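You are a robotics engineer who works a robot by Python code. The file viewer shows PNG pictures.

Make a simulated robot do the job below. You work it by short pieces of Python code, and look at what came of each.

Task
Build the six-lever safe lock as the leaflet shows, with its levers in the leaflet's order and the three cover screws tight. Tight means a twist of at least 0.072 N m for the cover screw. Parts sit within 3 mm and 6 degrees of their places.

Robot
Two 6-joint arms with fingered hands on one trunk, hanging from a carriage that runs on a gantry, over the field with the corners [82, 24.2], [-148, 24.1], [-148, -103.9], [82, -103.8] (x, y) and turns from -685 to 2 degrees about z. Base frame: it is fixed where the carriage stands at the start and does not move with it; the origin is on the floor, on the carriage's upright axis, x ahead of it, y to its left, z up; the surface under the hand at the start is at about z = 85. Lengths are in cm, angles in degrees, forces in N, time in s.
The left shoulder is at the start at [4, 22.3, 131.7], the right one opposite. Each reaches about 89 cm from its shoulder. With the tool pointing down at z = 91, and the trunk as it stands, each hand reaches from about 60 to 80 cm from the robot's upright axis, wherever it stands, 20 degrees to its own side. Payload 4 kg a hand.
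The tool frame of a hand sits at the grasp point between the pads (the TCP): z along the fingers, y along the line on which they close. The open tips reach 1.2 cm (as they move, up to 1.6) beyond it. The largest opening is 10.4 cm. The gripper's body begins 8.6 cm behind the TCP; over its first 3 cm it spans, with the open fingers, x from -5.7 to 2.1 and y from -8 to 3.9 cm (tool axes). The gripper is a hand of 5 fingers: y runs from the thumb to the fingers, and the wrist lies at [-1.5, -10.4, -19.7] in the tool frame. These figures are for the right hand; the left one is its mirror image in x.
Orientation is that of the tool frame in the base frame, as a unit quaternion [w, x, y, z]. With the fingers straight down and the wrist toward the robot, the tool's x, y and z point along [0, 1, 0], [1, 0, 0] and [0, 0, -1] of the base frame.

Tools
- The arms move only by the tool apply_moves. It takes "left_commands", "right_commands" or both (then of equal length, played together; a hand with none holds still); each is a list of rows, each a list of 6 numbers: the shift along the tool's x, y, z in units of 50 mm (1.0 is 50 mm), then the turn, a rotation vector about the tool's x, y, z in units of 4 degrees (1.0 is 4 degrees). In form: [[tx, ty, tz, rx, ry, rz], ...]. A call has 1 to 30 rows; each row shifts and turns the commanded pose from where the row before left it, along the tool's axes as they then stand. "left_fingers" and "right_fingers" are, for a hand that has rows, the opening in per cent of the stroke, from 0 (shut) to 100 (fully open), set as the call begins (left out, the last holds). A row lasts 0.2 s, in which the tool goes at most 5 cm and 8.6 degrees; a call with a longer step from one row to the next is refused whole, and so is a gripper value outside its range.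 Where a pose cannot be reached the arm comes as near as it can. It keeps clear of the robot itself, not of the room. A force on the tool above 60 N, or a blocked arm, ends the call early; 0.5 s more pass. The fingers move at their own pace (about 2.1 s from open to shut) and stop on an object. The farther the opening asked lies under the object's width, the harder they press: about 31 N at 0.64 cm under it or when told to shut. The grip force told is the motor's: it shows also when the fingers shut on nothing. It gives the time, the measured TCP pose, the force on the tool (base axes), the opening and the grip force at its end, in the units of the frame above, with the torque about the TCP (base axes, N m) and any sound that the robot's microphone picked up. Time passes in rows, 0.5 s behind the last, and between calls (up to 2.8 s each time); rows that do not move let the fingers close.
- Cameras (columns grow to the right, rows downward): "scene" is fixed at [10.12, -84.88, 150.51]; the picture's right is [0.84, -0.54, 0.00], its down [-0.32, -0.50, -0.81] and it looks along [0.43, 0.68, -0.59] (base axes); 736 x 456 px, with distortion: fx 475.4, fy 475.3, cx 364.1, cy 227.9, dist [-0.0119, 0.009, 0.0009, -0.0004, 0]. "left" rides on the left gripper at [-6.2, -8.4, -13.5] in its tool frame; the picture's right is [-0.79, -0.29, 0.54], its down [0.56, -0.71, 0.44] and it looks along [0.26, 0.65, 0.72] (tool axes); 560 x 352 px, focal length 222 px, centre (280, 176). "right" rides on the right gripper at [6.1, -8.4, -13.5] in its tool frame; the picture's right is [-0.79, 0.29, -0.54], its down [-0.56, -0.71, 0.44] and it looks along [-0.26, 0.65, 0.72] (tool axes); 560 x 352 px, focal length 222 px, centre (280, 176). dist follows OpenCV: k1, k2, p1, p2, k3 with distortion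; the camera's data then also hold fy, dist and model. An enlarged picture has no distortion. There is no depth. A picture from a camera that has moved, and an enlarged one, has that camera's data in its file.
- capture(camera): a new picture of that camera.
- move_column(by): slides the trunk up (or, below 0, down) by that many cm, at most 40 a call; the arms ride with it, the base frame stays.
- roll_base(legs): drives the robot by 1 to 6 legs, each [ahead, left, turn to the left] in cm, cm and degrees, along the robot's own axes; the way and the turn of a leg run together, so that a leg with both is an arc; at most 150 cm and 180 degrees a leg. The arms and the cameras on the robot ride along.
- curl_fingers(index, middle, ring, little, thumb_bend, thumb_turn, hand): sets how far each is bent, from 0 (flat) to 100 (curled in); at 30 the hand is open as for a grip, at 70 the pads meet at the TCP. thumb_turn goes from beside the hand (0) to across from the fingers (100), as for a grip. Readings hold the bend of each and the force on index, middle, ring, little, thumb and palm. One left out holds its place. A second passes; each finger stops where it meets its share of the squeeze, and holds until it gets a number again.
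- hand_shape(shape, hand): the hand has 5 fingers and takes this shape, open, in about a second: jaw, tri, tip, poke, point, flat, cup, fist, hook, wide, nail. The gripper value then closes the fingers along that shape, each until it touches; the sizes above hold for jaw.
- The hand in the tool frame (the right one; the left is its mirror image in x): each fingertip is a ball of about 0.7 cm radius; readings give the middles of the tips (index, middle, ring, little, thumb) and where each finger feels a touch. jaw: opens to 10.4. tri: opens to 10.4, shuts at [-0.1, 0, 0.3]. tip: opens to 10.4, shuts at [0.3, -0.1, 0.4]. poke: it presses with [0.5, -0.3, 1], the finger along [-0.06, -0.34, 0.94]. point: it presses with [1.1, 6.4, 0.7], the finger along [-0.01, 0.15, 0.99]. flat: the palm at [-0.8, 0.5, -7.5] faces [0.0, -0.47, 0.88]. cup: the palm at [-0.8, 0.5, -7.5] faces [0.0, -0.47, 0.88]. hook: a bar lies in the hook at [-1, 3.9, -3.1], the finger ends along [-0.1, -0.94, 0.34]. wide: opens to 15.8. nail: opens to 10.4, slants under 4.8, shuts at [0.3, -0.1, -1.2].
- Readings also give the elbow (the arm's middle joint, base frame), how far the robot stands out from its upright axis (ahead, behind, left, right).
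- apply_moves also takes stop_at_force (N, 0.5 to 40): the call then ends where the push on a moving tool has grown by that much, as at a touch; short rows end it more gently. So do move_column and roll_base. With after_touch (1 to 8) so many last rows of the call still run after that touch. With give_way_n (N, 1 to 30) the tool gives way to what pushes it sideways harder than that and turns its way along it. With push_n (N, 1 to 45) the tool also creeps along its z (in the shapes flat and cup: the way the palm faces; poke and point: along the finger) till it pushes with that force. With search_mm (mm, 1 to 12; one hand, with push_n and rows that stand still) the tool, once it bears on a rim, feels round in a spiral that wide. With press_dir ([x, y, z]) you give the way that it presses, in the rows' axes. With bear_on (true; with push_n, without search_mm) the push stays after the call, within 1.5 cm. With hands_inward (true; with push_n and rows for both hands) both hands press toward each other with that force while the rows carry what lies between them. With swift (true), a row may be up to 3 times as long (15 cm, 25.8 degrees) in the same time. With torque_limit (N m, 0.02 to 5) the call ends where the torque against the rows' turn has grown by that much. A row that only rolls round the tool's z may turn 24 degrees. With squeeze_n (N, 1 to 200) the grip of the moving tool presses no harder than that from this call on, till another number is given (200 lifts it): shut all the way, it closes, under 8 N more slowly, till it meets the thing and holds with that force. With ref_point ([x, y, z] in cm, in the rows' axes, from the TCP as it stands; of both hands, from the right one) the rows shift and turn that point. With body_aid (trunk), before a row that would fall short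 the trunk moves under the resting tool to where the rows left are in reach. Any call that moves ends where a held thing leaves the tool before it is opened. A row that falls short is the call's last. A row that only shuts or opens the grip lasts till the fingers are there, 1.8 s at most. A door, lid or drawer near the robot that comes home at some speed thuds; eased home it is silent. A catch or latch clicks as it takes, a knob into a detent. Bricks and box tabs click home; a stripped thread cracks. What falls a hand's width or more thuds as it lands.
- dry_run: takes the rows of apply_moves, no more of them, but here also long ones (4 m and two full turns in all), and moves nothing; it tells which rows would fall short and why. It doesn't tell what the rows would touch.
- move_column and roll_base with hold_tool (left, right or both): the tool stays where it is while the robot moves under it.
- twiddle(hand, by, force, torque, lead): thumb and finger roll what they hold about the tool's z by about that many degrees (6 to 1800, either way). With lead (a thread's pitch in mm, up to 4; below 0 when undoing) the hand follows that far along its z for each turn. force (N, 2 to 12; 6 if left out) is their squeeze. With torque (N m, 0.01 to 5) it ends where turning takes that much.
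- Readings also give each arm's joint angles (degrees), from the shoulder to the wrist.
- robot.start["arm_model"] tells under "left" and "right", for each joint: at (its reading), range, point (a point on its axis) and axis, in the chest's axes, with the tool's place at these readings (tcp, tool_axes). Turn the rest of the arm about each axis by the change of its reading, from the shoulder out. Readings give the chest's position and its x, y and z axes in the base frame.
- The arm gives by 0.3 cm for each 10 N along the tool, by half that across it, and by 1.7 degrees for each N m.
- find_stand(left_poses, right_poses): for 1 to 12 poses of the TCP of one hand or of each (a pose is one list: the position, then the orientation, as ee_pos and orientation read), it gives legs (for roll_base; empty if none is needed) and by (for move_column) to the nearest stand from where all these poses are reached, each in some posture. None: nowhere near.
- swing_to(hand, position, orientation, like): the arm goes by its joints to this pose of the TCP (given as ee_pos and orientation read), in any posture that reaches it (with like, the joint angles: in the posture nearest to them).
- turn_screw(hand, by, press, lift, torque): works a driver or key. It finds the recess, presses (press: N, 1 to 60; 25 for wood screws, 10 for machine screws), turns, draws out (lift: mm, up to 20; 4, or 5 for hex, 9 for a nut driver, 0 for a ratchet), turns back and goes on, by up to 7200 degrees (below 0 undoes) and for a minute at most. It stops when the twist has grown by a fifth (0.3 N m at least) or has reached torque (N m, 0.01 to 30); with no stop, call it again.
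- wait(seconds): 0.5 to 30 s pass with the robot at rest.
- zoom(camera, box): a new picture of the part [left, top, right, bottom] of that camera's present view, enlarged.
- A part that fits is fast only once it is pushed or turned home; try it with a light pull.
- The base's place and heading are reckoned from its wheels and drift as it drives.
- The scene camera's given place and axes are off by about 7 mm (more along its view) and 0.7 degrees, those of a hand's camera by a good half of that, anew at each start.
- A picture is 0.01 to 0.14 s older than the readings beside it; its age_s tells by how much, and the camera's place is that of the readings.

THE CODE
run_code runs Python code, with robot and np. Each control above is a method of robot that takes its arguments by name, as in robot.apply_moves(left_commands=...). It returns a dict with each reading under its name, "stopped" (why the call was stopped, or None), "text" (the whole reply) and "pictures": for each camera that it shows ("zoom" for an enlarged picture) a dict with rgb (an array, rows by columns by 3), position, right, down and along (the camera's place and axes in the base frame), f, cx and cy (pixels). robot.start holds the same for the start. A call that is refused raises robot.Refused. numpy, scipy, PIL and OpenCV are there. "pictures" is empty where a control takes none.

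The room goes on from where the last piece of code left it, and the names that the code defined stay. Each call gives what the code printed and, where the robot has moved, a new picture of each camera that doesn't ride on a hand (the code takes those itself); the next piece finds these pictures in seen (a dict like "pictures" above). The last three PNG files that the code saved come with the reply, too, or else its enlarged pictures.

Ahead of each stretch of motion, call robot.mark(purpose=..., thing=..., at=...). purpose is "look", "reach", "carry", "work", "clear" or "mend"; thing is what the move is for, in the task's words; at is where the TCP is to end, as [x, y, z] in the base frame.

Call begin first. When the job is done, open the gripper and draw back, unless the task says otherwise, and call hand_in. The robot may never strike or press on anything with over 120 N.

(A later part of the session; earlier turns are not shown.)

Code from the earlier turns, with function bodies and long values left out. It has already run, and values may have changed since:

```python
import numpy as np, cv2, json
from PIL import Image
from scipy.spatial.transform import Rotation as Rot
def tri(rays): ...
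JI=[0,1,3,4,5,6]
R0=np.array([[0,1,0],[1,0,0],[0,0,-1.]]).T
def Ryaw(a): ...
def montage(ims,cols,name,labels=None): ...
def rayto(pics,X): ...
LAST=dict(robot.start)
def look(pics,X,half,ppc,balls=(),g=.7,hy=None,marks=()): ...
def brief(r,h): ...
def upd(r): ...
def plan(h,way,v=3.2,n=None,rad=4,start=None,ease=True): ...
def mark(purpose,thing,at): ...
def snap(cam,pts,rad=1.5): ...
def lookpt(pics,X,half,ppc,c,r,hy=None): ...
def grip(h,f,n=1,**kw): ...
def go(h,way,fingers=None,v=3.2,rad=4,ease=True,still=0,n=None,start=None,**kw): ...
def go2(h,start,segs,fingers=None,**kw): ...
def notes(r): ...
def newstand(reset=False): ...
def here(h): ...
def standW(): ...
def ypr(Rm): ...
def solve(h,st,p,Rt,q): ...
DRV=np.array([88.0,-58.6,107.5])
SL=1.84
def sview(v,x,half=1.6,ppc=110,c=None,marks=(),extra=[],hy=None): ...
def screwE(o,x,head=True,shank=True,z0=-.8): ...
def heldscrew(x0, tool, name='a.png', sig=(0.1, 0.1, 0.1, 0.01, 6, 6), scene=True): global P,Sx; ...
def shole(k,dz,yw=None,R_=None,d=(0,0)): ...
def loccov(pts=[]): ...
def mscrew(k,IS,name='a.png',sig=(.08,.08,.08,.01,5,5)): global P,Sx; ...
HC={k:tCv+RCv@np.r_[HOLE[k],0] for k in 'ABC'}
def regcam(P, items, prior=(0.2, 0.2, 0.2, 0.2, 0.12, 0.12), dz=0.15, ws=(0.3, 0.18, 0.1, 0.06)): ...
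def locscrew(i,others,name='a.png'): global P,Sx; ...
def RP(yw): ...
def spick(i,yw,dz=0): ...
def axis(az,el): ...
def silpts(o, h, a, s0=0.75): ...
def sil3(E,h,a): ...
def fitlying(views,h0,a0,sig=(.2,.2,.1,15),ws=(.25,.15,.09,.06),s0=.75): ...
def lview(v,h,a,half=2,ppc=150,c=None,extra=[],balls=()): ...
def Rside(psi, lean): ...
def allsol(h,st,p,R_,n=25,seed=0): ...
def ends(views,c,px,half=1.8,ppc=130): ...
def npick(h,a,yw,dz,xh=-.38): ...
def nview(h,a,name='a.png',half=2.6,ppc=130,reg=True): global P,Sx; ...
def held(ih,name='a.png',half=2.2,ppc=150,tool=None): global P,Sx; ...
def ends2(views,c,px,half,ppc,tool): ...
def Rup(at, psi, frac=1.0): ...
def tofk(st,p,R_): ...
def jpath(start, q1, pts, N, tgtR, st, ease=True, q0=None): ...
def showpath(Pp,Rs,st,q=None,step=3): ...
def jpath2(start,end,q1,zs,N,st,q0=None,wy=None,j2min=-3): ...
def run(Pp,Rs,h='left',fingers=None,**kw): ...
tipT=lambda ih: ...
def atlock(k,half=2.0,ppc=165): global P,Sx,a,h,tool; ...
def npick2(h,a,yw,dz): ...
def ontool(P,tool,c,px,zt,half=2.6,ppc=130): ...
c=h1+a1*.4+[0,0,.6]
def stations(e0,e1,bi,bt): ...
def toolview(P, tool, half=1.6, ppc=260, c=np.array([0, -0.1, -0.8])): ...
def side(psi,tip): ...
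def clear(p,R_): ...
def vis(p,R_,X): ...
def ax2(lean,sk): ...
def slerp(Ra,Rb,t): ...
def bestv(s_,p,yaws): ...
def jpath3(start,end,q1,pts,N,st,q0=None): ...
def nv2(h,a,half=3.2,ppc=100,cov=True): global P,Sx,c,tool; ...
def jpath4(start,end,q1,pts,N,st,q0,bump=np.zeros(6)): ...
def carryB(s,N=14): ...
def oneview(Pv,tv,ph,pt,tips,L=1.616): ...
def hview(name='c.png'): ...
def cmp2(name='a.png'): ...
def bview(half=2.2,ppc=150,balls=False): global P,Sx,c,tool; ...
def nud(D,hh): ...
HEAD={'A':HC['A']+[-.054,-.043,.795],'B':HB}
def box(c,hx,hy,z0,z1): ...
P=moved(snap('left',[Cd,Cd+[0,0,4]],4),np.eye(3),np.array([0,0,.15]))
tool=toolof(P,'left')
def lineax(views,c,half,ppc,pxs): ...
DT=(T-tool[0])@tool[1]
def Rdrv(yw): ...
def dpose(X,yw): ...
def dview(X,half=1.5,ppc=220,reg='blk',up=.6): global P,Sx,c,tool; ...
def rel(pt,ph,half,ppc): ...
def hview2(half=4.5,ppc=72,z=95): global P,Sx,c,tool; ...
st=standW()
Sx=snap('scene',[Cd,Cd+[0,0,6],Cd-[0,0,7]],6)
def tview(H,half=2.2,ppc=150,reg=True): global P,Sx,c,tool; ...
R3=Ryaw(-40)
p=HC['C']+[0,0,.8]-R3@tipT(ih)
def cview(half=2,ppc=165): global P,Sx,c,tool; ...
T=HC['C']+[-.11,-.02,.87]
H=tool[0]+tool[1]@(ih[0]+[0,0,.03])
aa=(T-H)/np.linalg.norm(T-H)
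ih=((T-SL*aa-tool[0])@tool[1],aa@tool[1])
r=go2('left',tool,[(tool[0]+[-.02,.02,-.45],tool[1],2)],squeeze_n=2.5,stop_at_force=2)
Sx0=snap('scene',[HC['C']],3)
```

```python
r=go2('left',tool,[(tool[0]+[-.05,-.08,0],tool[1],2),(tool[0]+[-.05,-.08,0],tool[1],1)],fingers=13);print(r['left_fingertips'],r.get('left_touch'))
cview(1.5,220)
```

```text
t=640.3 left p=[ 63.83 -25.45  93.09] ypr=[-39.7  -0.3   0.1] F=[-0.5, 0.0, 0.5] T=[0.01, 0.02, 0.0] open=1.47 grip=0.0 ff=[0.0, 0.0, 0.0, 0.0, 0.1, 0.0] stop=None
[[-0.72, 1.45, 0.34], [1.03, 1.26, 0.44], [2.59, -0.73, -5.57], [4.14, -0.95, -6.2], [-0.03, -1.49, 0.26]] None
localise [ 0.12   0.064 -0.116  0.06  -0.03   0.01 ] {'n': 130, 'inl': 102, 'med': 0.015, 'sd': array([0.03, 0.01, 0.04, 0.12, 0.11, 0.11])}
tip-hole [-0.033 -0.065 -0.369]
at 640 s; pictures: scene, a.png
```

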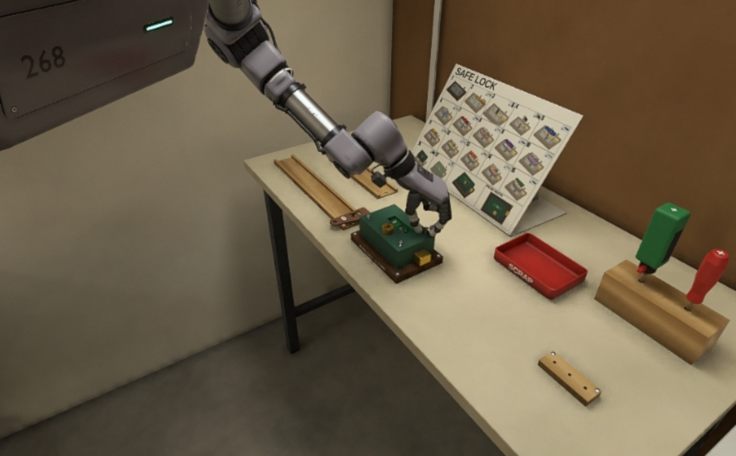

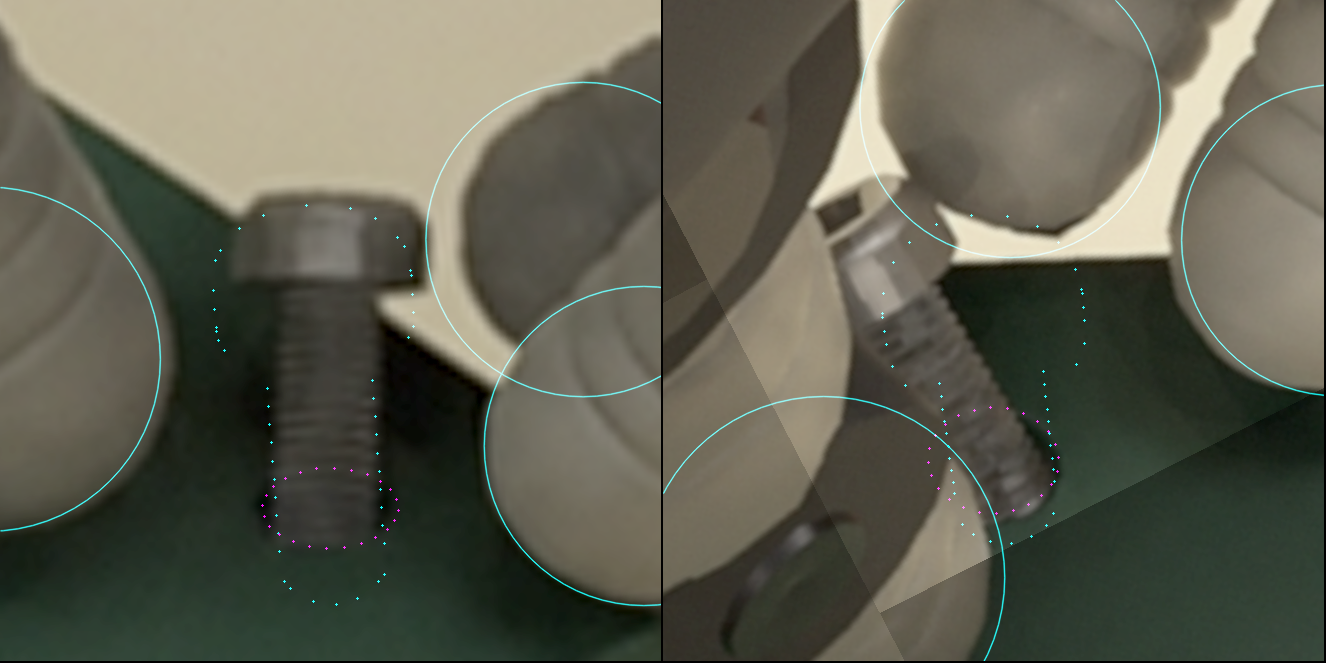

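```python
hb,e=tri([rayto(v,lookpt(v,c,1.5,220,*p)) for v,p in zip((Sx,P),((330,195),(190,207)))]);ab=HC['C']-hb;L=np.linalg.norm(ab);ab/=L
hd=np.degrees(np.arctan2(-ab[1],-ab[0]));print(hb-HC['C'],e,L,'tilt',np.degrees(np.arccos(-ab[2])),'heading',hd)
U=np.array([np.cos(np.radians(hd)),np.sin(np.radians(hd)),0]);MID3=np.array([-.3,-.07,.33]);RN=Ryaw(hd-90+15)
def nud(D,hh):return HC['C']+U*D+[0,0,hh]-RN@MID3
mark('mend','cover screw',nud(1,1.2))
print(solve('left',st,nud(1.9,1),RN,np.array(LAST['left_joint angles'])[JI]))
r=go2('left',tool,[(tool[0]+[0,0,1.55],tool[1],2)])
r=go2('left',(tool[0]+[0,0,1.55],tool[1]),[(nud(2.0,2.3),RN,3),(nud(2.05,1.6),RN,1),(nud(1.95,.9),RN,2)],fingers=4.5,stop_at_force=2.5);print(r['left_fingertips'],r.get('left_touch'))
def cview2(half=2.4,ppc=138):
    global P,Sx,tool,c
    P,tool=loccov([HC['C'],HC['C']+[0,0,2]]);Sx=snap('scene',[HC['C']],4);c=HC['C']+[.4,.4,.7]
    W=np.array([tool[0]+tool[1]@np.array(b) for b in np.array(LAST['left_fingertips'])[[0,1,4]]]);V=np.cross([0,0,1],U);print('balls (along, across, up)',np.round((W-HC['C'])@np.c_[U,V,[0,0,1]],2))
    ring=np.array([[.31*np.cos(t),.31*np.sin(t),0,0,0,0] for t in np.arange(24)*np.pi/12])
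    montage([lview(v,hb,ab,half,ppc,c=c,extra=[(ring,np.r_[HC['C'],0,0,0])],balls=list(zip(W,(.72,.72,.78)))) for v in(Sx,P)],2,'a.png')
cview2()
```

```text
[0.575 0.62  1.176] [0.025345131601453238, 0.02534513160144249] 1.4487076715861178 tilt 35.710002833924285 heading 47.17556327921112
(array([-45.227,  42.171, 102.625,  -8.923, -31.668,  71.347]), np.float64(20.773222515276373))
t=641.2 left p=[ 63.94 -25.52  94.78] ypr=[-39.7  -0.3   0.1] F=[0.8, 0.6, 0.3] T=[0.0, -0.01, 0.02] open=1.47 grip=0.0 ff=[0.0, 0.0, 0.0, 0.0, 0.1, 0.1] stop=None
t=643.3 left p=[ 65.63 -23.65  93.16] ypr=[-28.2   0.2  -0. ] F=[-0.3, -0.1, 0.8] T=[-0.01, 0.03, 0.04] open=0.53 grip=0.0 ff=[0.0, 0.0, 0.0, 0.0, 1.6, 0.0] stop=None
[[-0.57, 0.94, 0.34], [0.99, 1.0, 0.32], [2.59, -0.73, -5.57], [4.14, -0.95, -6.2], [-0.04, -1.13, 0.32]] [None, None, None, None, [-0.43, -1.4, 1.19]]
localise [ 0.164  0.121  0.036 -0.011 -0.01   0.03 ] {'n': 145, 'inl': 115, 'med': 0.016, 'sd': array([0.02, 0.01, 0.03, 0.1 , 0.11, 0.12])}
balls (along, across, up) [[ 1.96 -1.07  0.97]
 [ 3.48 -0.73  0.98]
 [ 1.94  1.07  0.99]]
at 644 s; pictures: scene, a.png
```

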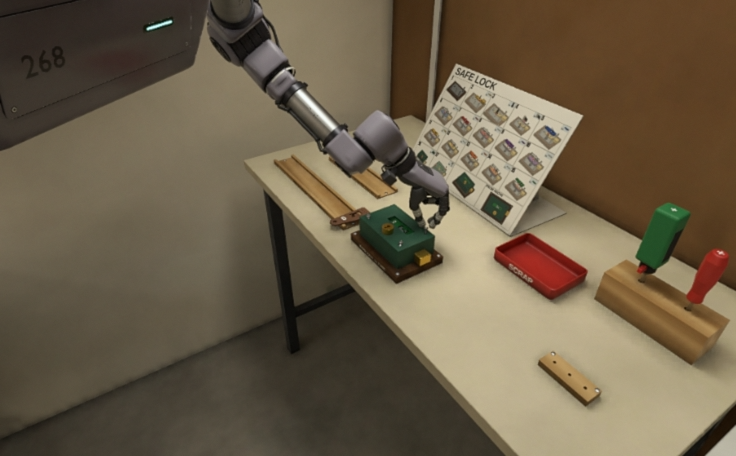

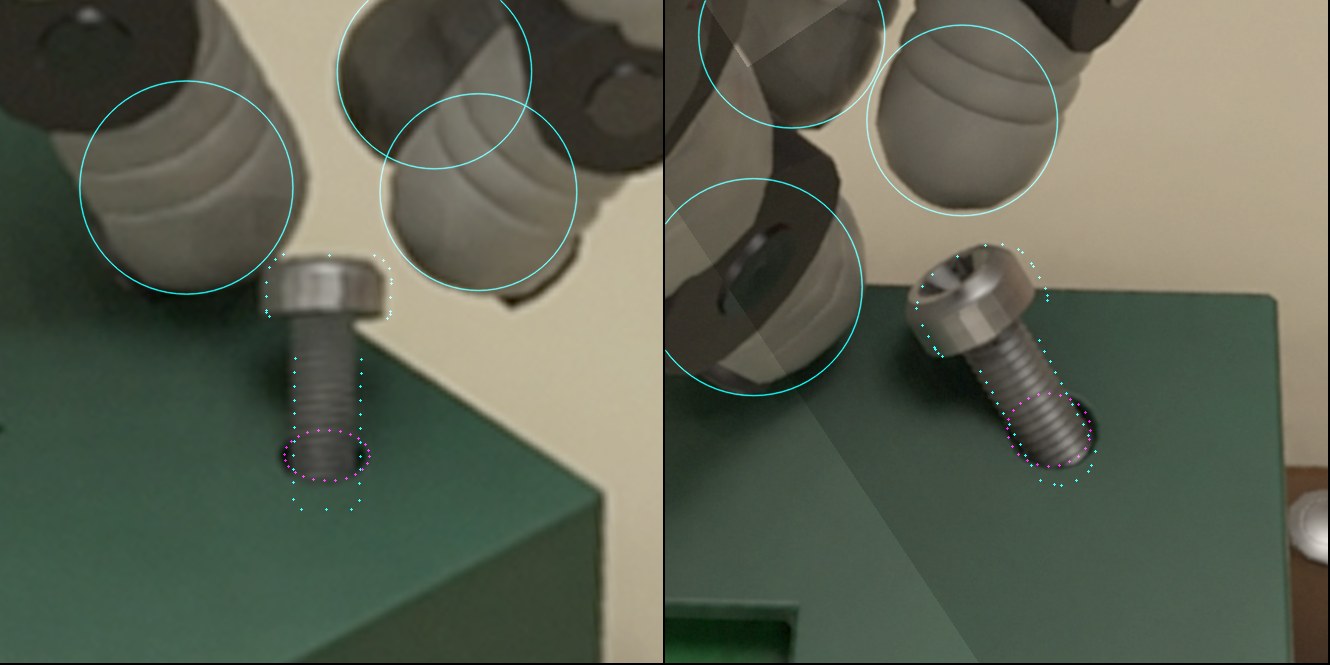

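```python
import inspect
print(tool, RN, hb, ab, U)
cview2()
```

```text
(array([ 65.549, -23.845,  93.32 ]), array([[ 0.47 ,  0.883, -0.004],
       [ 0.883, -0.47 , -0.001],
       [-0.003, -0.003, -1.   ]])) [[ 0.467  0.884  0.   ]
 [ 0.884 -0.467  0.   ]
 [ 0.     0.    -1.   ]] [ 64.567 -24.88   93.188] [-0.397 -0.428 -0.812] [0.68  0.733 0.   ]
localise [ 0.16   0.122  0.041  0.013 -0.016  0.031] {'n': 145, 'inl': 114, 'med': 0.016, 'sd': array([0.02, 0.01, 0.03, 0.1 , 0.11, 0.12])}
balls (along, across, up) [[ 1.96 -1.03  0.93]
 [ 3.49 -0.69  0.94]
 [ 1.95  1.1   0.96]]
at 644 s; pictures: a.png
```

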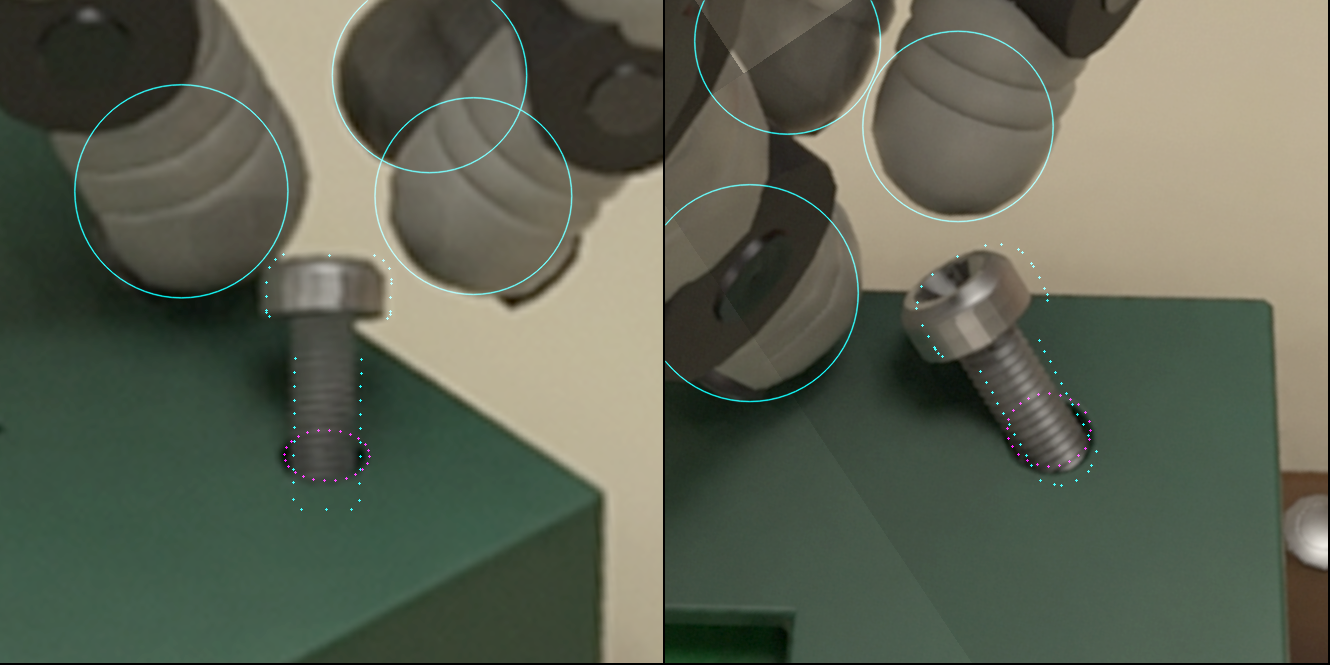

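```python
mark('mend','cover screw',nud(1.05,1.25))
r=go2('left',tool,[(nud(1.5,1.08),RN,1),(nud(1.3,1.15),RN,2),(nud(1.05,1.25),RN,2)],stop_at_force=2.5)
print(r['stopped'],r.get('left_touch'))
cview2()
```

```text
t=645.6 left p=[ 65.02 -24.31  93.39] ypr=[-28.2   0.2  -0. ] F=[0.1, -0.3, -0.1] T=[0.03, 0.03, 0.02] open=0.79 grip=0.1 ff=[0.1, 0.1, 0.1, 0.0, 0.1, 0.0] stop=None
None None
localise [ 0.085  0.045 -0.095  0.057 -0.022  0.019] {'n': 141, 'inl': 117, 'med': 0.017, 'sd': array([0.02, 0.01, 0.04, 0.1 , 0.11, 0.12])}
balls (along, across, up) [[ 1.04 -1.04  1.26]
 [ 2.56 -0.7   1.28]
 [ 1.05  1.05  1.46]]
at 646 s; pictures: scene, a.png
```

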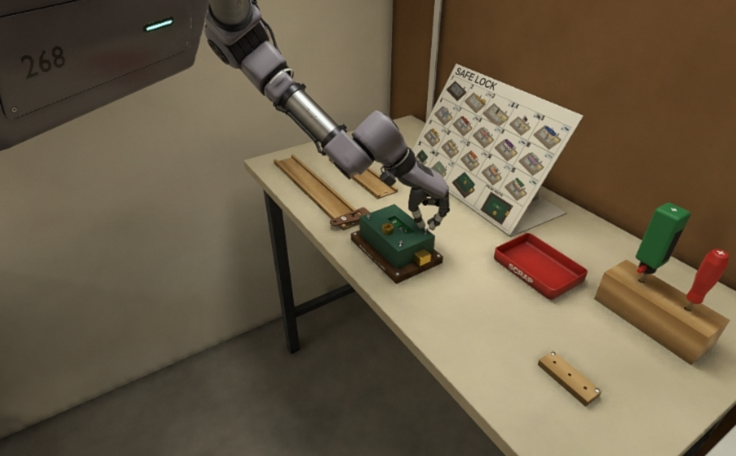

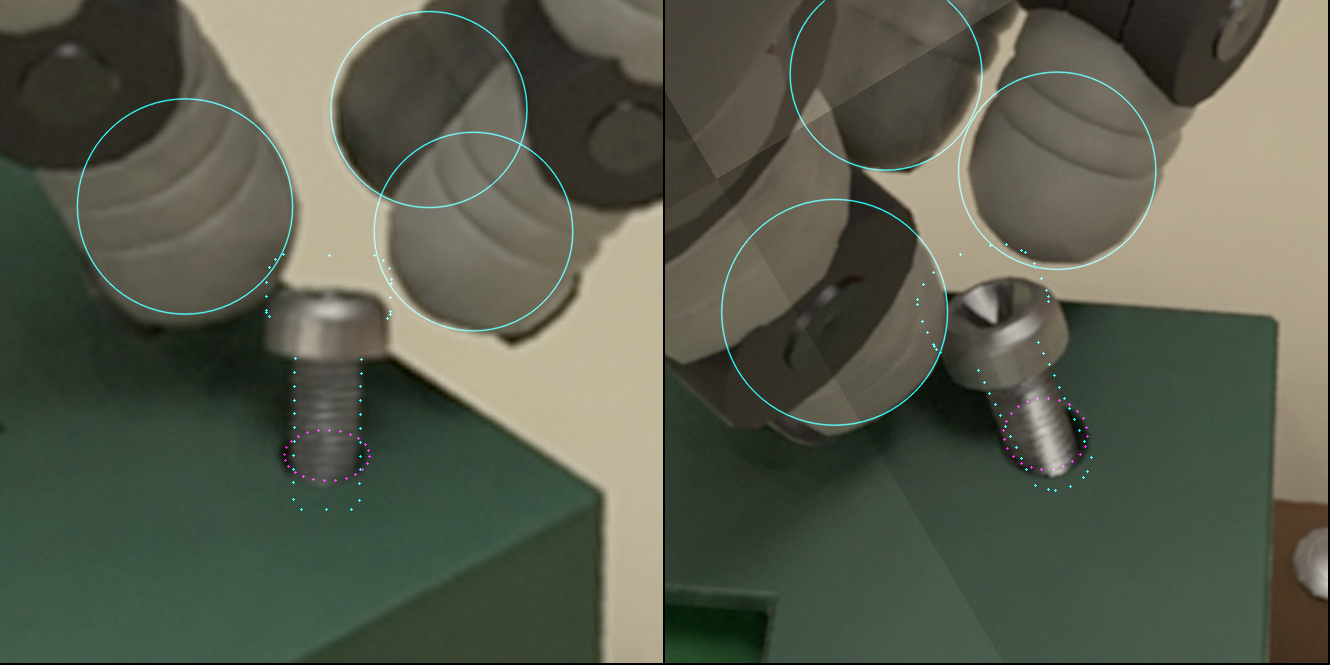

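```python
mark('mend','cover screw',nud(.72,1.2))
r=go2('left',tool,[(nud(.72,1.2),RN,3)],stop_at_force=2.5)
print(r['stopped'],r.get('left_touch'))
cview2()
```

```text
t=646.7 left p=[ 64.73 -24.61  93.42] ypr=[-27.9  -0.2   0.3] F=[0.1, -0.5, 0.2] T=[0.0, 0.02, 0.03] open=0.79 grip=0.0 ff=[0.1, 0.0, 0.0, 0.0, 0.0, 0.0] stop=None
None None
localise [ 0.161  0.141  0.03  -0.024 -0.018  0.022] {'n': 140, 'inl': 120, 'med': 0.014, 'sd': array([0.02, 0.01, 0.03, 0.1 , 0.11, 0.11])}
balls (along, across, up) [[ 0.76 -1.05  1.22]
 [ 2.28 -0.7   1.25]
 [ 0.75  1.04  1.41]]
at 647 s; pictures: scene, a.png
```

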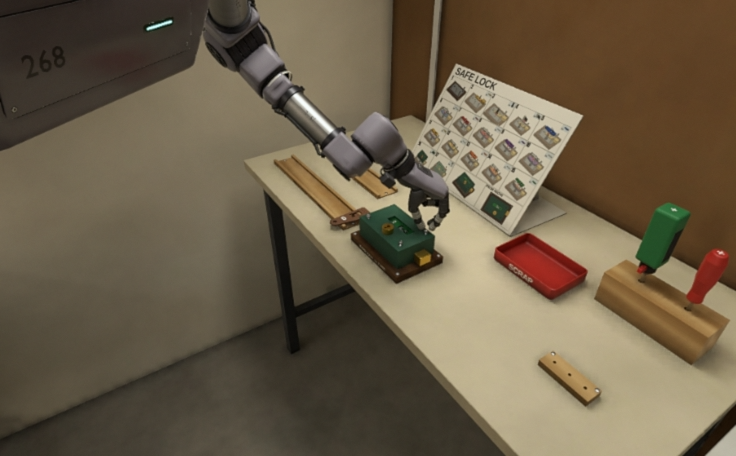

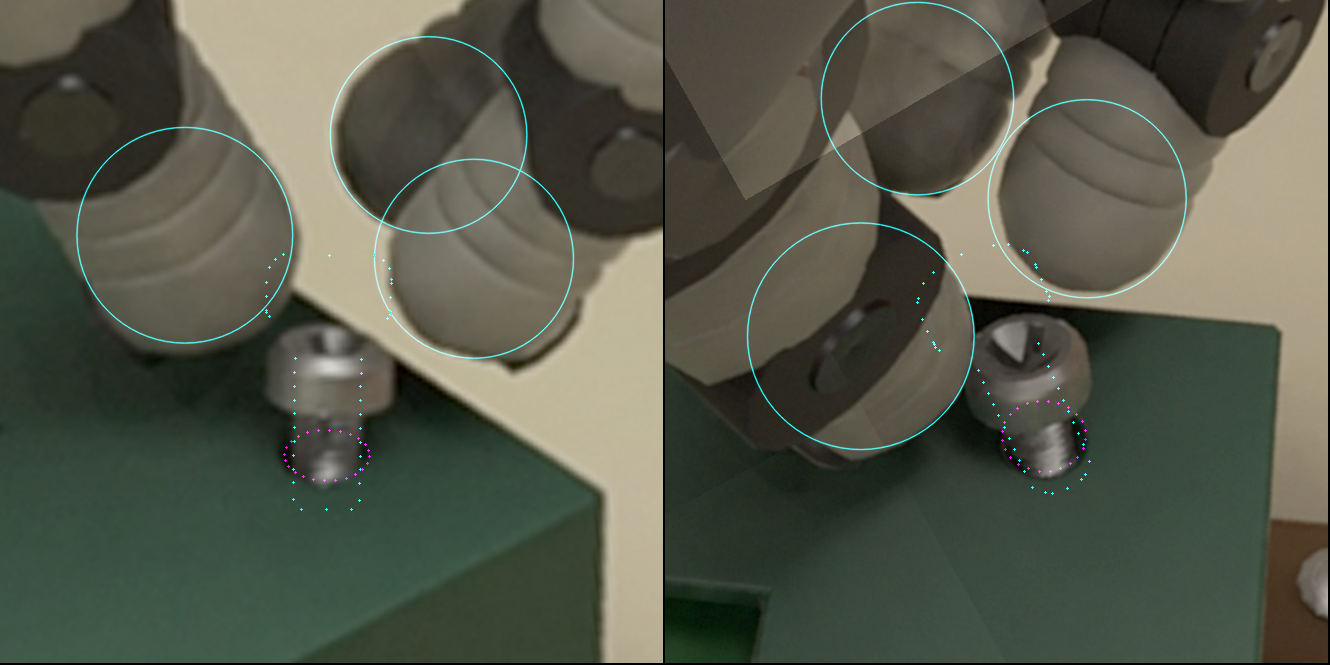

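```python
H,e=tri([rayto(v,lookpt(v,c,2.4,138,*p)) for v,p in zip((Sx,P),((332,343),(1030-665,348)))]);print(H-HC['C'],e)
```

```text
[0.171 0.129 0.851] [0.0031127368827545314, 0.0031127368827324063]
at 647 s; pictures: none, as the robot has not moved
```

```python
HEAD['C']=H.copy()
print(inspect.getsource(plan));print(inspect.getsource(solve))
s0=here('left');print(s0[0],ypr(s0[1]),st,DRV)
way=[(s0[0]+U*.8+[0,0,4],s0[1],-28),((70,-38,106),Ryaw(-15),-15),((84,-54,111),Ryaw(0),0),((88,-58.3,110),Ryaw(0),0)]
rows,Q=plan('left',way,3.2,None,4,None,True);print(len(rows))
print(type(Q),Q[0] if len(Q) else None)
```

```text
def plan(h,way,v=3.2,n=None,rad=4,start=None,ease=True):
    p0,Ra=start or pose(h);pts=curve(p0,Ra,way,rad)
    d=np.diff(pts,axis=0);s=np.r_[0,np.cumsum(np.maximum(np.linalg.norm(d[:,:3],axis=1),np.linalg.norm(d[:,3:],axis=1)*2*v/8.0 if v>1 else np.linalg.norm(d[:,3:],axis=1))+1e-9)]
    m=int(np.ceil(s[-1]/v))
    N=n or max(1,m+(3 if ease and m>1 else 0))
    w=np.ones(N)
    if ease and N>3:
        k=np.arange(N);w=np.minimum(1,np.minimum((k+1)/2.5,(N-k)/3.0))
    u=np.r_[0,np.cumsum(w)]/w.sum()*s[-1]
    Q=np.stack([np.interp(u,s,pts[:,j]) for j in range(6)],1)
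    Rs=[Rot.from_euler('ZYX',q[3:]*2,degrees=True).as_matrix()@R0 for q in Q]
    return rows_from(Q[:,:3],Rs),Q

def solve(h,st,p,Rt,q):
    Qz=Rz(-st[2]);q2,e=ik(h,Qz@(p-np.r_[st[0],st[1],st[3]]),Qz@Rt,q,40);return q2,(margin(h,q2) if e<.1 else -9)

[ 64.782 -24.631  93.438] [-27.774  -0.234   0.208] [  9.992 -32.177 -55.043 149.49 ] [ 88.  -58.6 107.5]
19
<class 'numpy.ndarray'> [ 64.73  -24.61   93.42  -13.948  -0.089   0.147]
at 647 s; pictures: none, as the robot has not moved
```

```python
Rs=[Rot.from_euler('ZYX',q[3:]*2,degrees=True).as_matrix()@R0 for q in Q]
q=showpath(Q[:,:3],Rs,st,step=2)
print(LAST['left_joint angles'])
print(robot.dry_run(left_commands=rows)['text'])
```

```text
max step 2.7989075674421775 2.1375928670742264
0 [ 64.7 -24.6  93.4] [-45.  40. 104.  -9. -34.  69.] 21 low [ 57.6 -23.6  96.4] wrist [ 56. -18. 113.] cam [ 54. -26. 107.]
2 [ 65.3 -24.5  96.7] [-51.  50. 109. -11. -35.  81.] 15 low [ 58.1 -23.5  99.6] wrist [ 57. -18. 116.] cam [ 55. -26. 110.]
4 [ 66.8 -28.5 100.2] [-45.  51. 116.  -3. -47.  77.] 21 low [ 59.6 -27.9 103.1] wrist [ 58. -23. 120.] cam [ 57. -31. 114.]
6 [ 68.3 -33.1 103. ] [-32.  44. 119.   3. -62.  67.] 25 low [ 61.1 -33.1 106. ] wrist [ 59. -28. 123.] cam [ 58. -36. 116.]
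8 [ 70.2 -37.6 105.6] [-17.  35. 117.   3. -75.  58.] 27 low [ 63.  -38.2 108.6] wrist [ 61. -33. 125.] cam [ 60. -41. 119.]
10 [ 73.4 -41.9 107.2] [ -4.  28. 110.  -0. -81.  52.] 34 low [ 66.3 -42.9 110.2] wrist [ 64. -38. 127.] cam [ 64. -46. 121.]
12 [ 77.  -46.  108.5] [  9.  23. 100.  -5. -84.  49.] 31 low [ 69.9 -47.5 111.5] wrist [ 67. -43. 128.] cam [ 68. -51. 122.]
14 [ 80.6 -50.1 109.8] [ 20.  19.  87.  -9. -83.  48.] 31 low [ 73.6 -52.1 112.8] wrist [ 70. -48. 129.] cam [ 72. -56. 123.]
16 [ 84.2 -54.2 110.7] [ 32.  16.  72. -14. -79.  49.] 31 low [ 77.4 -56.6 113.7] wrist [ 74. -53. 130.] cam [ 76. -60. 124.]
18 [ 87.4 -57.6 110.2] [ 42.  14.  54. -17. -71.  50.] 33 low [ 80.6 -60.  113.2] wrist [ 77. -56. 130.] cam [ 79. -64. 124.]
19 [ 88.  -58.3 110. ] [ 44.  14.  49. -18. -69.  50.] 34 low [ 81.2 -60.7 113. ] wrist [ 78. -57. 130.] cam [ 80. -64. 124.]
[-44.1, 39.7, 0.0, 104.0, -9.2, -33.8, 68.6]
every row is in reach
left fingertips at the last pose, as now bent (base frame): [[89.1, -58.9, 109.5], [89.1, -57.3, 109.5], [87.4, -55.7, 115.4], [87.1, -54.1, 116.1], [87.0, -58.3, 109.7]]
at 647 s; pictures: scene
```

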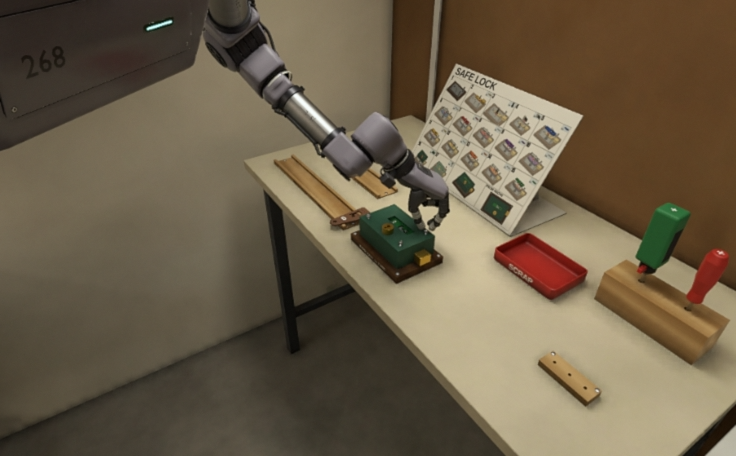

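```python
mark('reach','electric driver',[88,-58.3,110])
r=go('left',way,fingers=62)
print(r['stopped'],r['left_fingertips'])
Pd=snap('left',[DRV,DRV-[0,0,6]],5);Sx=snap('scene',[DRV-[0,0,3]],9)
pp,Rr=here('left');W=[pp+Rr@np.array(b) for b in np.array(LAST['left_fingertips'])[[0,1,4]]];print(np.round(W,2))
montage([look(v,DRV-[0,0,1],7,46,marks=[DRV],balls=[(w,.72) for w in W]) for v in(Sx,Pd)],2,'a.png')
```

```text
t=651.0 left p=[ 88.19 -58.29 109.87] ypr=[-0.2 -0.2  0.2] F=[0.0, 0.2, -0.2] T=[-0.02, 0.0, 0.02] open=6.38 grip=0.0 ff=[0.0, 0.0, 0.0, 0.0, 0.0, 0.0] stop=None

None [[-0.92, 3.93, 0.41], [1.02, 4.05, 0.43], [2.59, -0.73, -5.57], [4.14, -0.95, -6.2], [0.02, -4.08, 0.24]]
[[ 92.06 -59.22 109.47]
 [ 92.18 -57.28 109.46]
 [ 84.05 -58.29 109.62]]
at 651 s; pictures: scene, a.png
```

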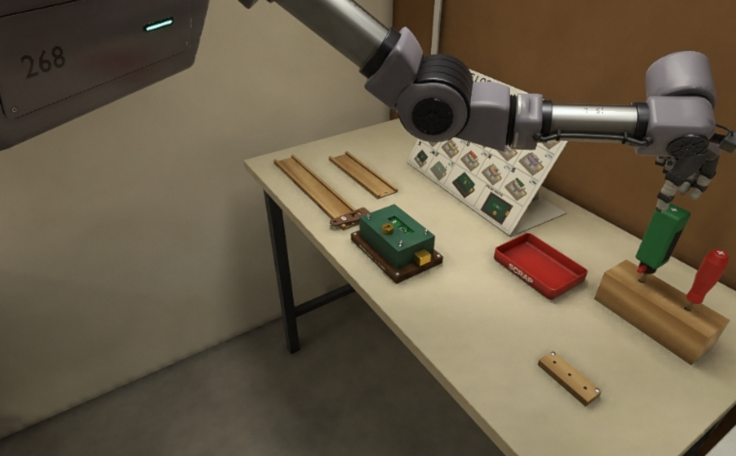

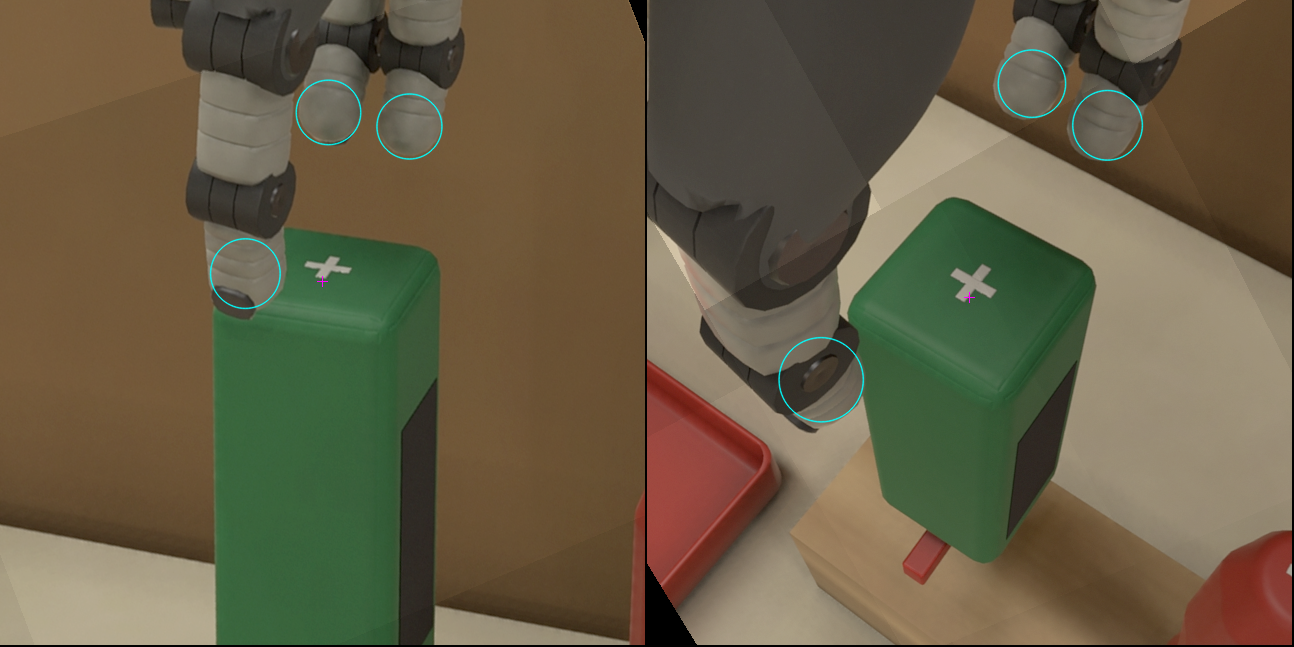

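```python
c=DRV-[0,0,1]
T,e=tri([rayto(v,lookpt(v,c,7,46,*p)) for v,p in zip((Sx,Pd),((328,268),(973-647,283)))]);print(T,e)
cb=np.array([87,-58.6,96.])
S2=snap('scene',[cb],4);P2=snap('left',[cb],4);
montage([look(v,cb,4.5,72) for v in(S2,P2)],2,'a.png')
r=robot.capture(camera='right');from PIL import Image
Image.fromarray(r['pictures']['right']['rgb']).save('b.png')
```

```text
[ 88.198 -58.616 107.748] [0.05128354655041562, 0.051283546550393314]
at 651 s; pictures: a.png, b.png
```

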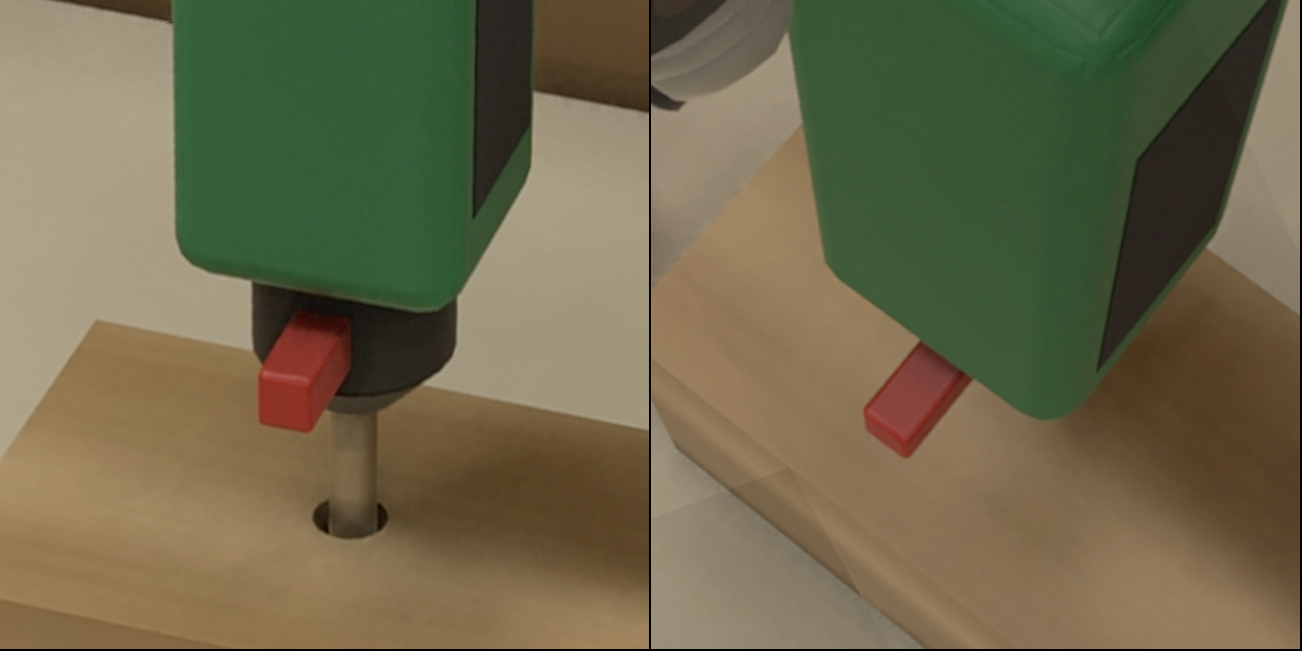

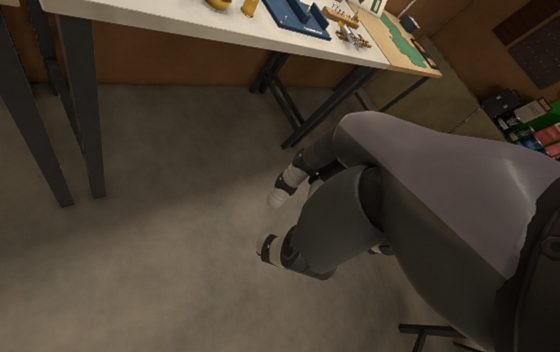

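```python
mark('reach','electric driver',[88.2,-58.25,100.35])
s0=here('left')
r=go2('left',s0,[(np.array([88.2,-58.25,108.5]),Ryaw(0),1),(np.array([88.2,-58.25,102.5]),Ryaw(0),3),(np.array([88.2,-58.25,101.5]),Ryaw(0),1)])
print(r['stopped'],r.get('left_touch'))
if r['stopped'] is None and max(r['left_finger forces'] if 'left_finger forces' in r else [0])<1:
    r=go2('left',here('left'),[(np.array([88.2,-58.25,100.1]),Ryaw(0),5)],stop_at_force=2.5)
    print(r['stopped'],r.get('left_touch'))
print(r['text'])
```

```text
t=652.4 left p=[ 88.18 -58.3  101.52] ypr=[-0.2  0.1 -0.2] F=[-0.6, -0.2, 0.5] T=[-0.01, 0.0, 0.0] open=6.38 grip=0.0 ff=[0.0, 0.0, 0.0, 0.1, 0.0, 0.1] stop=None
None None
t=654.2 left p=[ 88.21 -58.17 100.26] ypr=[-0.2 -0.  -0.2] F=[-0.5, -0.1, 1.2] T=[0.02, -0.04, 0.0] open=6.38 grip=0.0 ff=[0.0, 0.1, 0.1, 0.1, 0.0, 1.1] stop=stopped in row 5 (left hand): the force on the tool changed by as much as was asked; the commanded pose now lies on the row's line, as far along as the tool got
stopped in row 5 (left hand): the force on the tool changed by as much as was asked; the commanded pose now lies on the row's line, as far along as the tool got
stopped in row 5 (left hand): the force on the tool changed by as much as was asked; the commanded pose now lies on the row's line, as far along as the tool got None
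clock: 654.2
left_ee_pos: [88.21, -58.17, 100.26]
left_orientation: [0.001, 0.708, 0.706, -0.001]
left_ft_force: [-0.5, -0.1, 1.2]
left_wrist_torque: [0.02, -0.04, 0.0]
left_opening: 6.38
left_grip_force: 0.0
left_shape: tri
left_bend: [46.0, 45.0, 95.0, 96.0, 46.0, 99.0]
left_finger forces: [0.0, 0.1, 0.1, 0.1, 0.0, 1.1]
left_fingertips: [[-0.92, 3.93, 0.41], [1.02, 4.05, 0.43], [2.59, -0.73, -5.57], [4.14, -0.95, -6.2], [0.02, -4.08, 0.24]]
left_joint angles: [50.4, 12.3, 0.0, 18.0, -26.1, -45.6, 61.9]
left_elbow: [52.75, -41.24, 130.5]
right_ee_pos: [9.37, -88.47, 97.12]
right_orientation: [-0.003, 0.954, 0.299, 0.002]
right_ft_force: [-0.5, 0.2, 0.4]
right_wrist_torque: [-0.03, 0.03, 0.0]
right_opening: 2.29
right_grip_force: 0.1
right_shape: tip
right_bend: [61.0, 93.0, 95.0, 96.0, 61.0, 100.0]
right_finger forces: [0.1, 0.1, 0.0, 0.0, 0.0, 0.0]
right_fingertips: [[0.63, 1.78, 0.37], [-1.04, -0.36, -4.82], [-2.6, -0.74, -5.48], [-4.26, -1.04, -6.16], [0.03, -1.96, 0.34]]
right_joint angles: [-4.5, 11.3, 0.0, 102.3, 9.9, -60.8, 3.0]
right_elbow: [-11.38, -52.2, 115.82]
left joints allow a turn about the tool's z of: [50.0, 0.0]
trunk travel left (down, up): [-66.8, 13.2]
robot x, y, heading: [9.85, -31.71, -55.3]
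stands out: [71.2, 9.4, 55.8, 39.3]
chest position: [10.05, -32.07, 149.49]
chest axes: [[0.5725, -0.8199, 0.0001], [0.8199, 0.5725, 0.0001], [-0.0001, 0.0, 1.0]]
stopped in row 5 (left hand): the force on the tool changed by as much as was asked; the commanded pose now lies on the row's line, as far along as the tool got
at 654 s; pictures: scene
```

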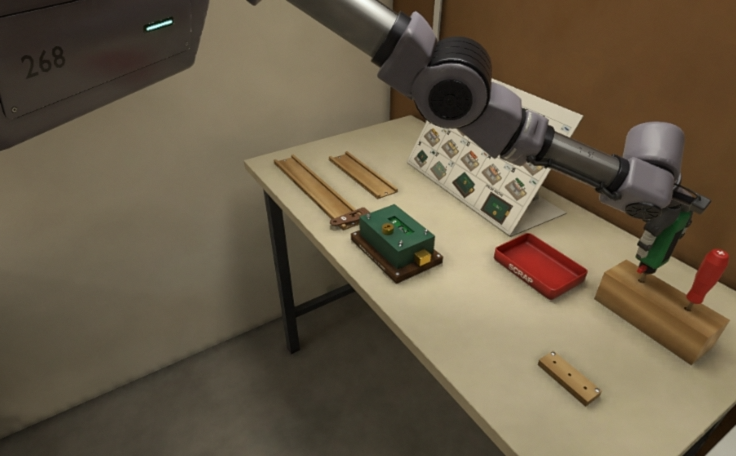

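```python
r=grip('left',0,6,squeeze_n=200)
print(r['stopped'],r.get('left_touch'))
if r['left_opening']>3 and r['left_opening']<4.5 and r['left_grip_force']>20:
    mark('carry','electric driver',[88.2,-58.2,112.4])
    r=upd(robot.move_column(by=12.1));brief(r,'left');print(r['stopped'],notes(r))
    newstand();st=standW();print(st)
    hview2(z=99)
```

```text
t=656.3 left p=[ 88.26 -58.17 100.25] ypr=[-0.2 -0.1 -0.2] F=[1.3, -0.5, -0.6] T=[-0.05, -0.14, -0.01] open=3.31 grip=31.0 ff=[16.0, 15.6, 0.0, 0.1, 29.9, 0.9] stop=None
tips [[-0.86, 2.47, 0.42], [1.02, 2.27, 0.36], [2.72, -0.75, -6.3], [4.18, -0.95, -6.79], [-0.04, -2.69, 0.14]]
None [[-0.71, 1.96, 0.42], [1.04, 1.94, 0.41], None, None, [-0.05, -2.23, 0.25]]
t=658.4 left p=[ 88.04 -58.2  112.25] ypr=[-0.1  0.2  0.2] F=[0.5, -0.1, -3.9] T=[0.02, -0.01, 0.02] open=3.14 grip=31.1 ff=[15.6, 15.2, 0.0, 0.0, 31.1, 0.1] stop=None
None []
[  9.871 -32.077 -55.043 161.49 ]
tip [0.109 0.052 5.499] axis [ 0.008  0.011 -1.   ]
at 658 s; pictures: scene, a.png
```

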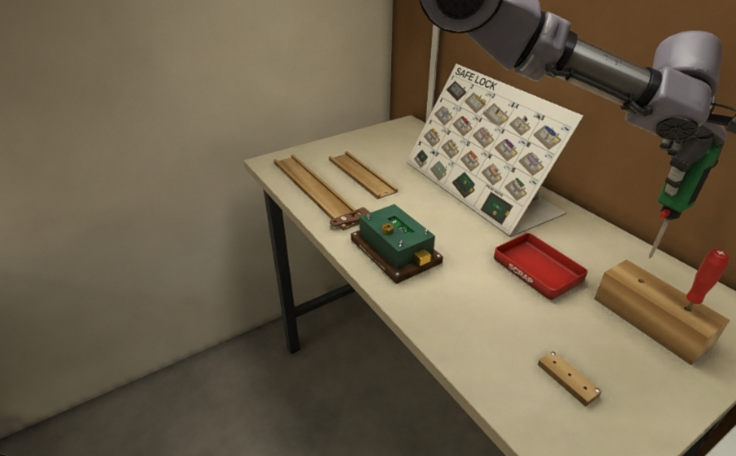

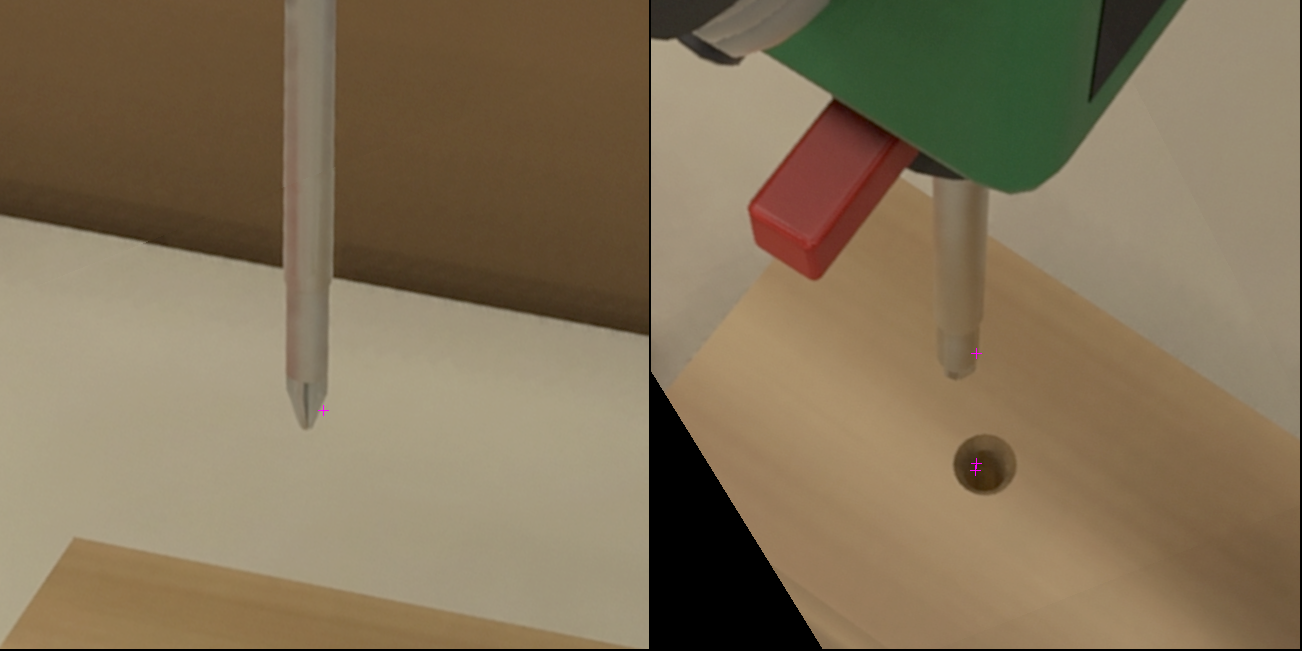

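```python
T,e=tri([rayto(v,lookpt(v,c,4.5,72,*p)) for v,p in zip((Sx,P),((305,429),(955-651,377)))]);print(T,e)
DT0=DT.copy();print('old',DT,'new',tool[1].T@(T-tool[0]))
# axis by two planes
def plane(v,p,q):
    o=v[0]['position'];a=lookpt(v,c,4.5,72,*p)-o;b=lookpt(v,c,4.5,72,*q)-o;n=np.cross(a,b);return n/np.linalg.norm(n)
n1=plane(Sx,(310,5),(306,420));n2=plane(P,(961-651,185),(956-651,360));ax=np.cross(n1,n2);ax/=np.linalg.norm(ax);ax*=-np.sign(ax[2]);print(ax,tool[1].T@ax)
for k in 'CBA':
    for yw in (0,10,20,30,40,50,60):
        p_,R_=dpose(HEAD[k]+[0,0,.6],yw);q,m=solve('left',st,p_,R_,np.array([-30,30,100,-9,-50,60.]));print(k,yw,q.round(),round(m))
```

```text
[ 87.632 -58.476  97.453] [0.02679532892224853, 0.026795328922273647]
old [-0.309 -0.033 14.783] new [-0.236 -0.51  14.829]
[-0.036 -0.002 -0.999] [-0.003 -0.034  0.999]
C 0 [-40.  35. 112. -11. -60.  86.] 26
C 10 [-37.  31. 112. -13. -68.  90.] 29
C 20 [-33.  28. 111. -14. -76.  95.] 33
C 30 [-29.  25. 110. -14. -83. 100.] 32
C 40 [-26.  23. 109. -14. -90. 105.] 25
C 50 [-22.  22. 107. -14. -97. 111.] 18
C 60 [ -19.   21.  105.  -12. -103.  118.] 12
B 0 [-44.  22. 118. -21. -61.  81.] 22
B 10 [-41.  19. 118. -23. -69.  86.] 25
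B 20 [-37.  16. 117. -25. -76.  91.] 26
B 30 [-34.  13. 116. -26. -83.  96.] 23
B 40 [-30.  12. 114. -26. -90. 102.] 22
B 50 [-27.  11. 113. -25. -97. 109.] 18
B 60 [ -24.   11.  111.  -23. -104.  116.] 11
A 0 [-66.  46. 113. -29. -48. 119.] -9
A 10 [-64.  41. 116. -24. -56. 117.] 2
A 20 [-60.  37. 117. -20. -64. 118.] 6
A 30 [-57.  34. 118. -16. -72. 120.] 9
A 40 [-53.  32. 118. -13. -80. 123.] 13
A 50 [-49.  31. 118.  -9. -87. 128.] 17
A 60 [-46.  31. 118.  -5. -94. 134.] 20
at 658 s; pictures: none, as the robot has not moved
```

```python
DT=tool[1].T@(T-tool[0]);DA=tool[1].T@ax
s0=here('left');pe,Re=dpose(HEAD['C']+[0,0,1.5],40);print(pe,ypr(Re),Re@DA)
way=[((70,-39,112),Ryaw(25),25),(pe+[0,0,1.5],Re,40),(pe,Re,40)]
rows,Q=plan('left',way,3.0,None,4,None,True);print(len(rows))
Rs=[Rot.from_euler('ZYX',q[3:]*2,degrees=True).as_matrix()@R0 for q in Q]
q=showpath(Q[:,:3],Rs,st,step=2);print(ypr(Rs[-1]))
print(np.round([p_+R_@DT for p_,R_ in zip(Q[:,:3],Rs)],1))
```

```text
[ 64.045 -25.228 109.202] [39.997 -1.964  0.198] [-0. -0. -1.]
18
max step 2.615613121693128 2.628362234984756
0 [ 88.  -58.2 112.2] [ 51.  12.  18. -26. -46.  62.] 16 low [ 92.5 -60.6 115.2] wrist [ 78. -57. 132.] cam [ 80. -64. 126.]
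2 [ 85.9 -55.9 112.2] [ 38.  13.  41. -22. -58.  60.] 30 low [ 90.5 -58.1 115.2] wrist [ 75. -55. 132.] cam [ 78. -63. 126.]
4 [ 82.3 -52.1 112.2] [ 27.  13.  60. -21. -68.  64.] 27 low [ 87.1 -53.9 115.2] wrist [ 72. -52. 132.] cam [ 75. -59. 126.]
6 [ 78.7 -48.3 112.1] [ 18.  13.  73. -21. -76.  68.] 25 low [ 83.7 -49.6 115.1] wrist [ 68. -49. 132.] cam [ 72. -56. 126.]
8 [ 75.1 -44.5 112.1] [  9.  14.  84. -22. -82.  73.] 24 low [ 80.2 -45.4 115.1] wrist [ 65. -46. 132.] cam [ 69. -53. 126.]
10 [ 71.6 -40.6 112. ] [  2.  14.  94. -22. -88.  78.] 24 low [ 66.3 -45.5 115. ] wrist [ 61. -43. 132.] cam [ 66. -50. 126.]
12 [ 68.8 -36.2 111.7] [ -6.  15. 101. -22. -91.  84.] 24 low [ 63.9 -41.6 114.7] wrist [ 59. -40. 131.] cam [ 64. -46. 125.]
14 [ 66.7 -31.5 111.3] [-14.  18. 106. -20. -93.  92.] 22 low [ 62.3 -37.2 114.2] wrist [ 57. -36. 131.] cam [ 63. -41. 125.]
16 [ 64.7 -26.7 110.8] [-22.  22. 110. -18. -95. 100.] 20 low [ 60.8 -32.8 113.5] wrist [ 55. -32. 130.] cam [ 62. -37. 124.]
18 [ 64.  -25.2 109.2] [-24.  21. 109. -18. -93. 103.] 22 low [ 60.3 -31.5 112. ] wrist [ 55. -31. 129.] cam [ 61. -36. 122.]
[40.    -1.964  0.198]
[[ 87.5 -58.4  97.4]
 [ 86.8 -57.6  97.4]
 [ 85.4 -56.1  97.4]
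 [ 83.6 -54.3  97.4]
 [ 81.8 -52.4  97.3]
 [ 80.  -50.5  97.3]
 [ 78.3 -48.6  97.3]
 [ 76.5 -46.7  97.3]
 [ 74.7 -44.8  97.2]
 [ 72.9 -43.   97.2]
 [ 71.2 -41.   97.2]
 [ 69.7 -38.9  97.1]
 [ 68.6 -36.6  96.9]
 [ 67.6 -34.2  96.7]
 [ 66.7 -31.8  96.5]
 [ 65.7 -29.3  96.2]
 [ 64.7 -26.9  95.9]
 [ 64.2 -25.4  95.2]
 [ 64.2 -25.4  94.4]]
at 658 s; pictures: none, as the robot has not moved
```

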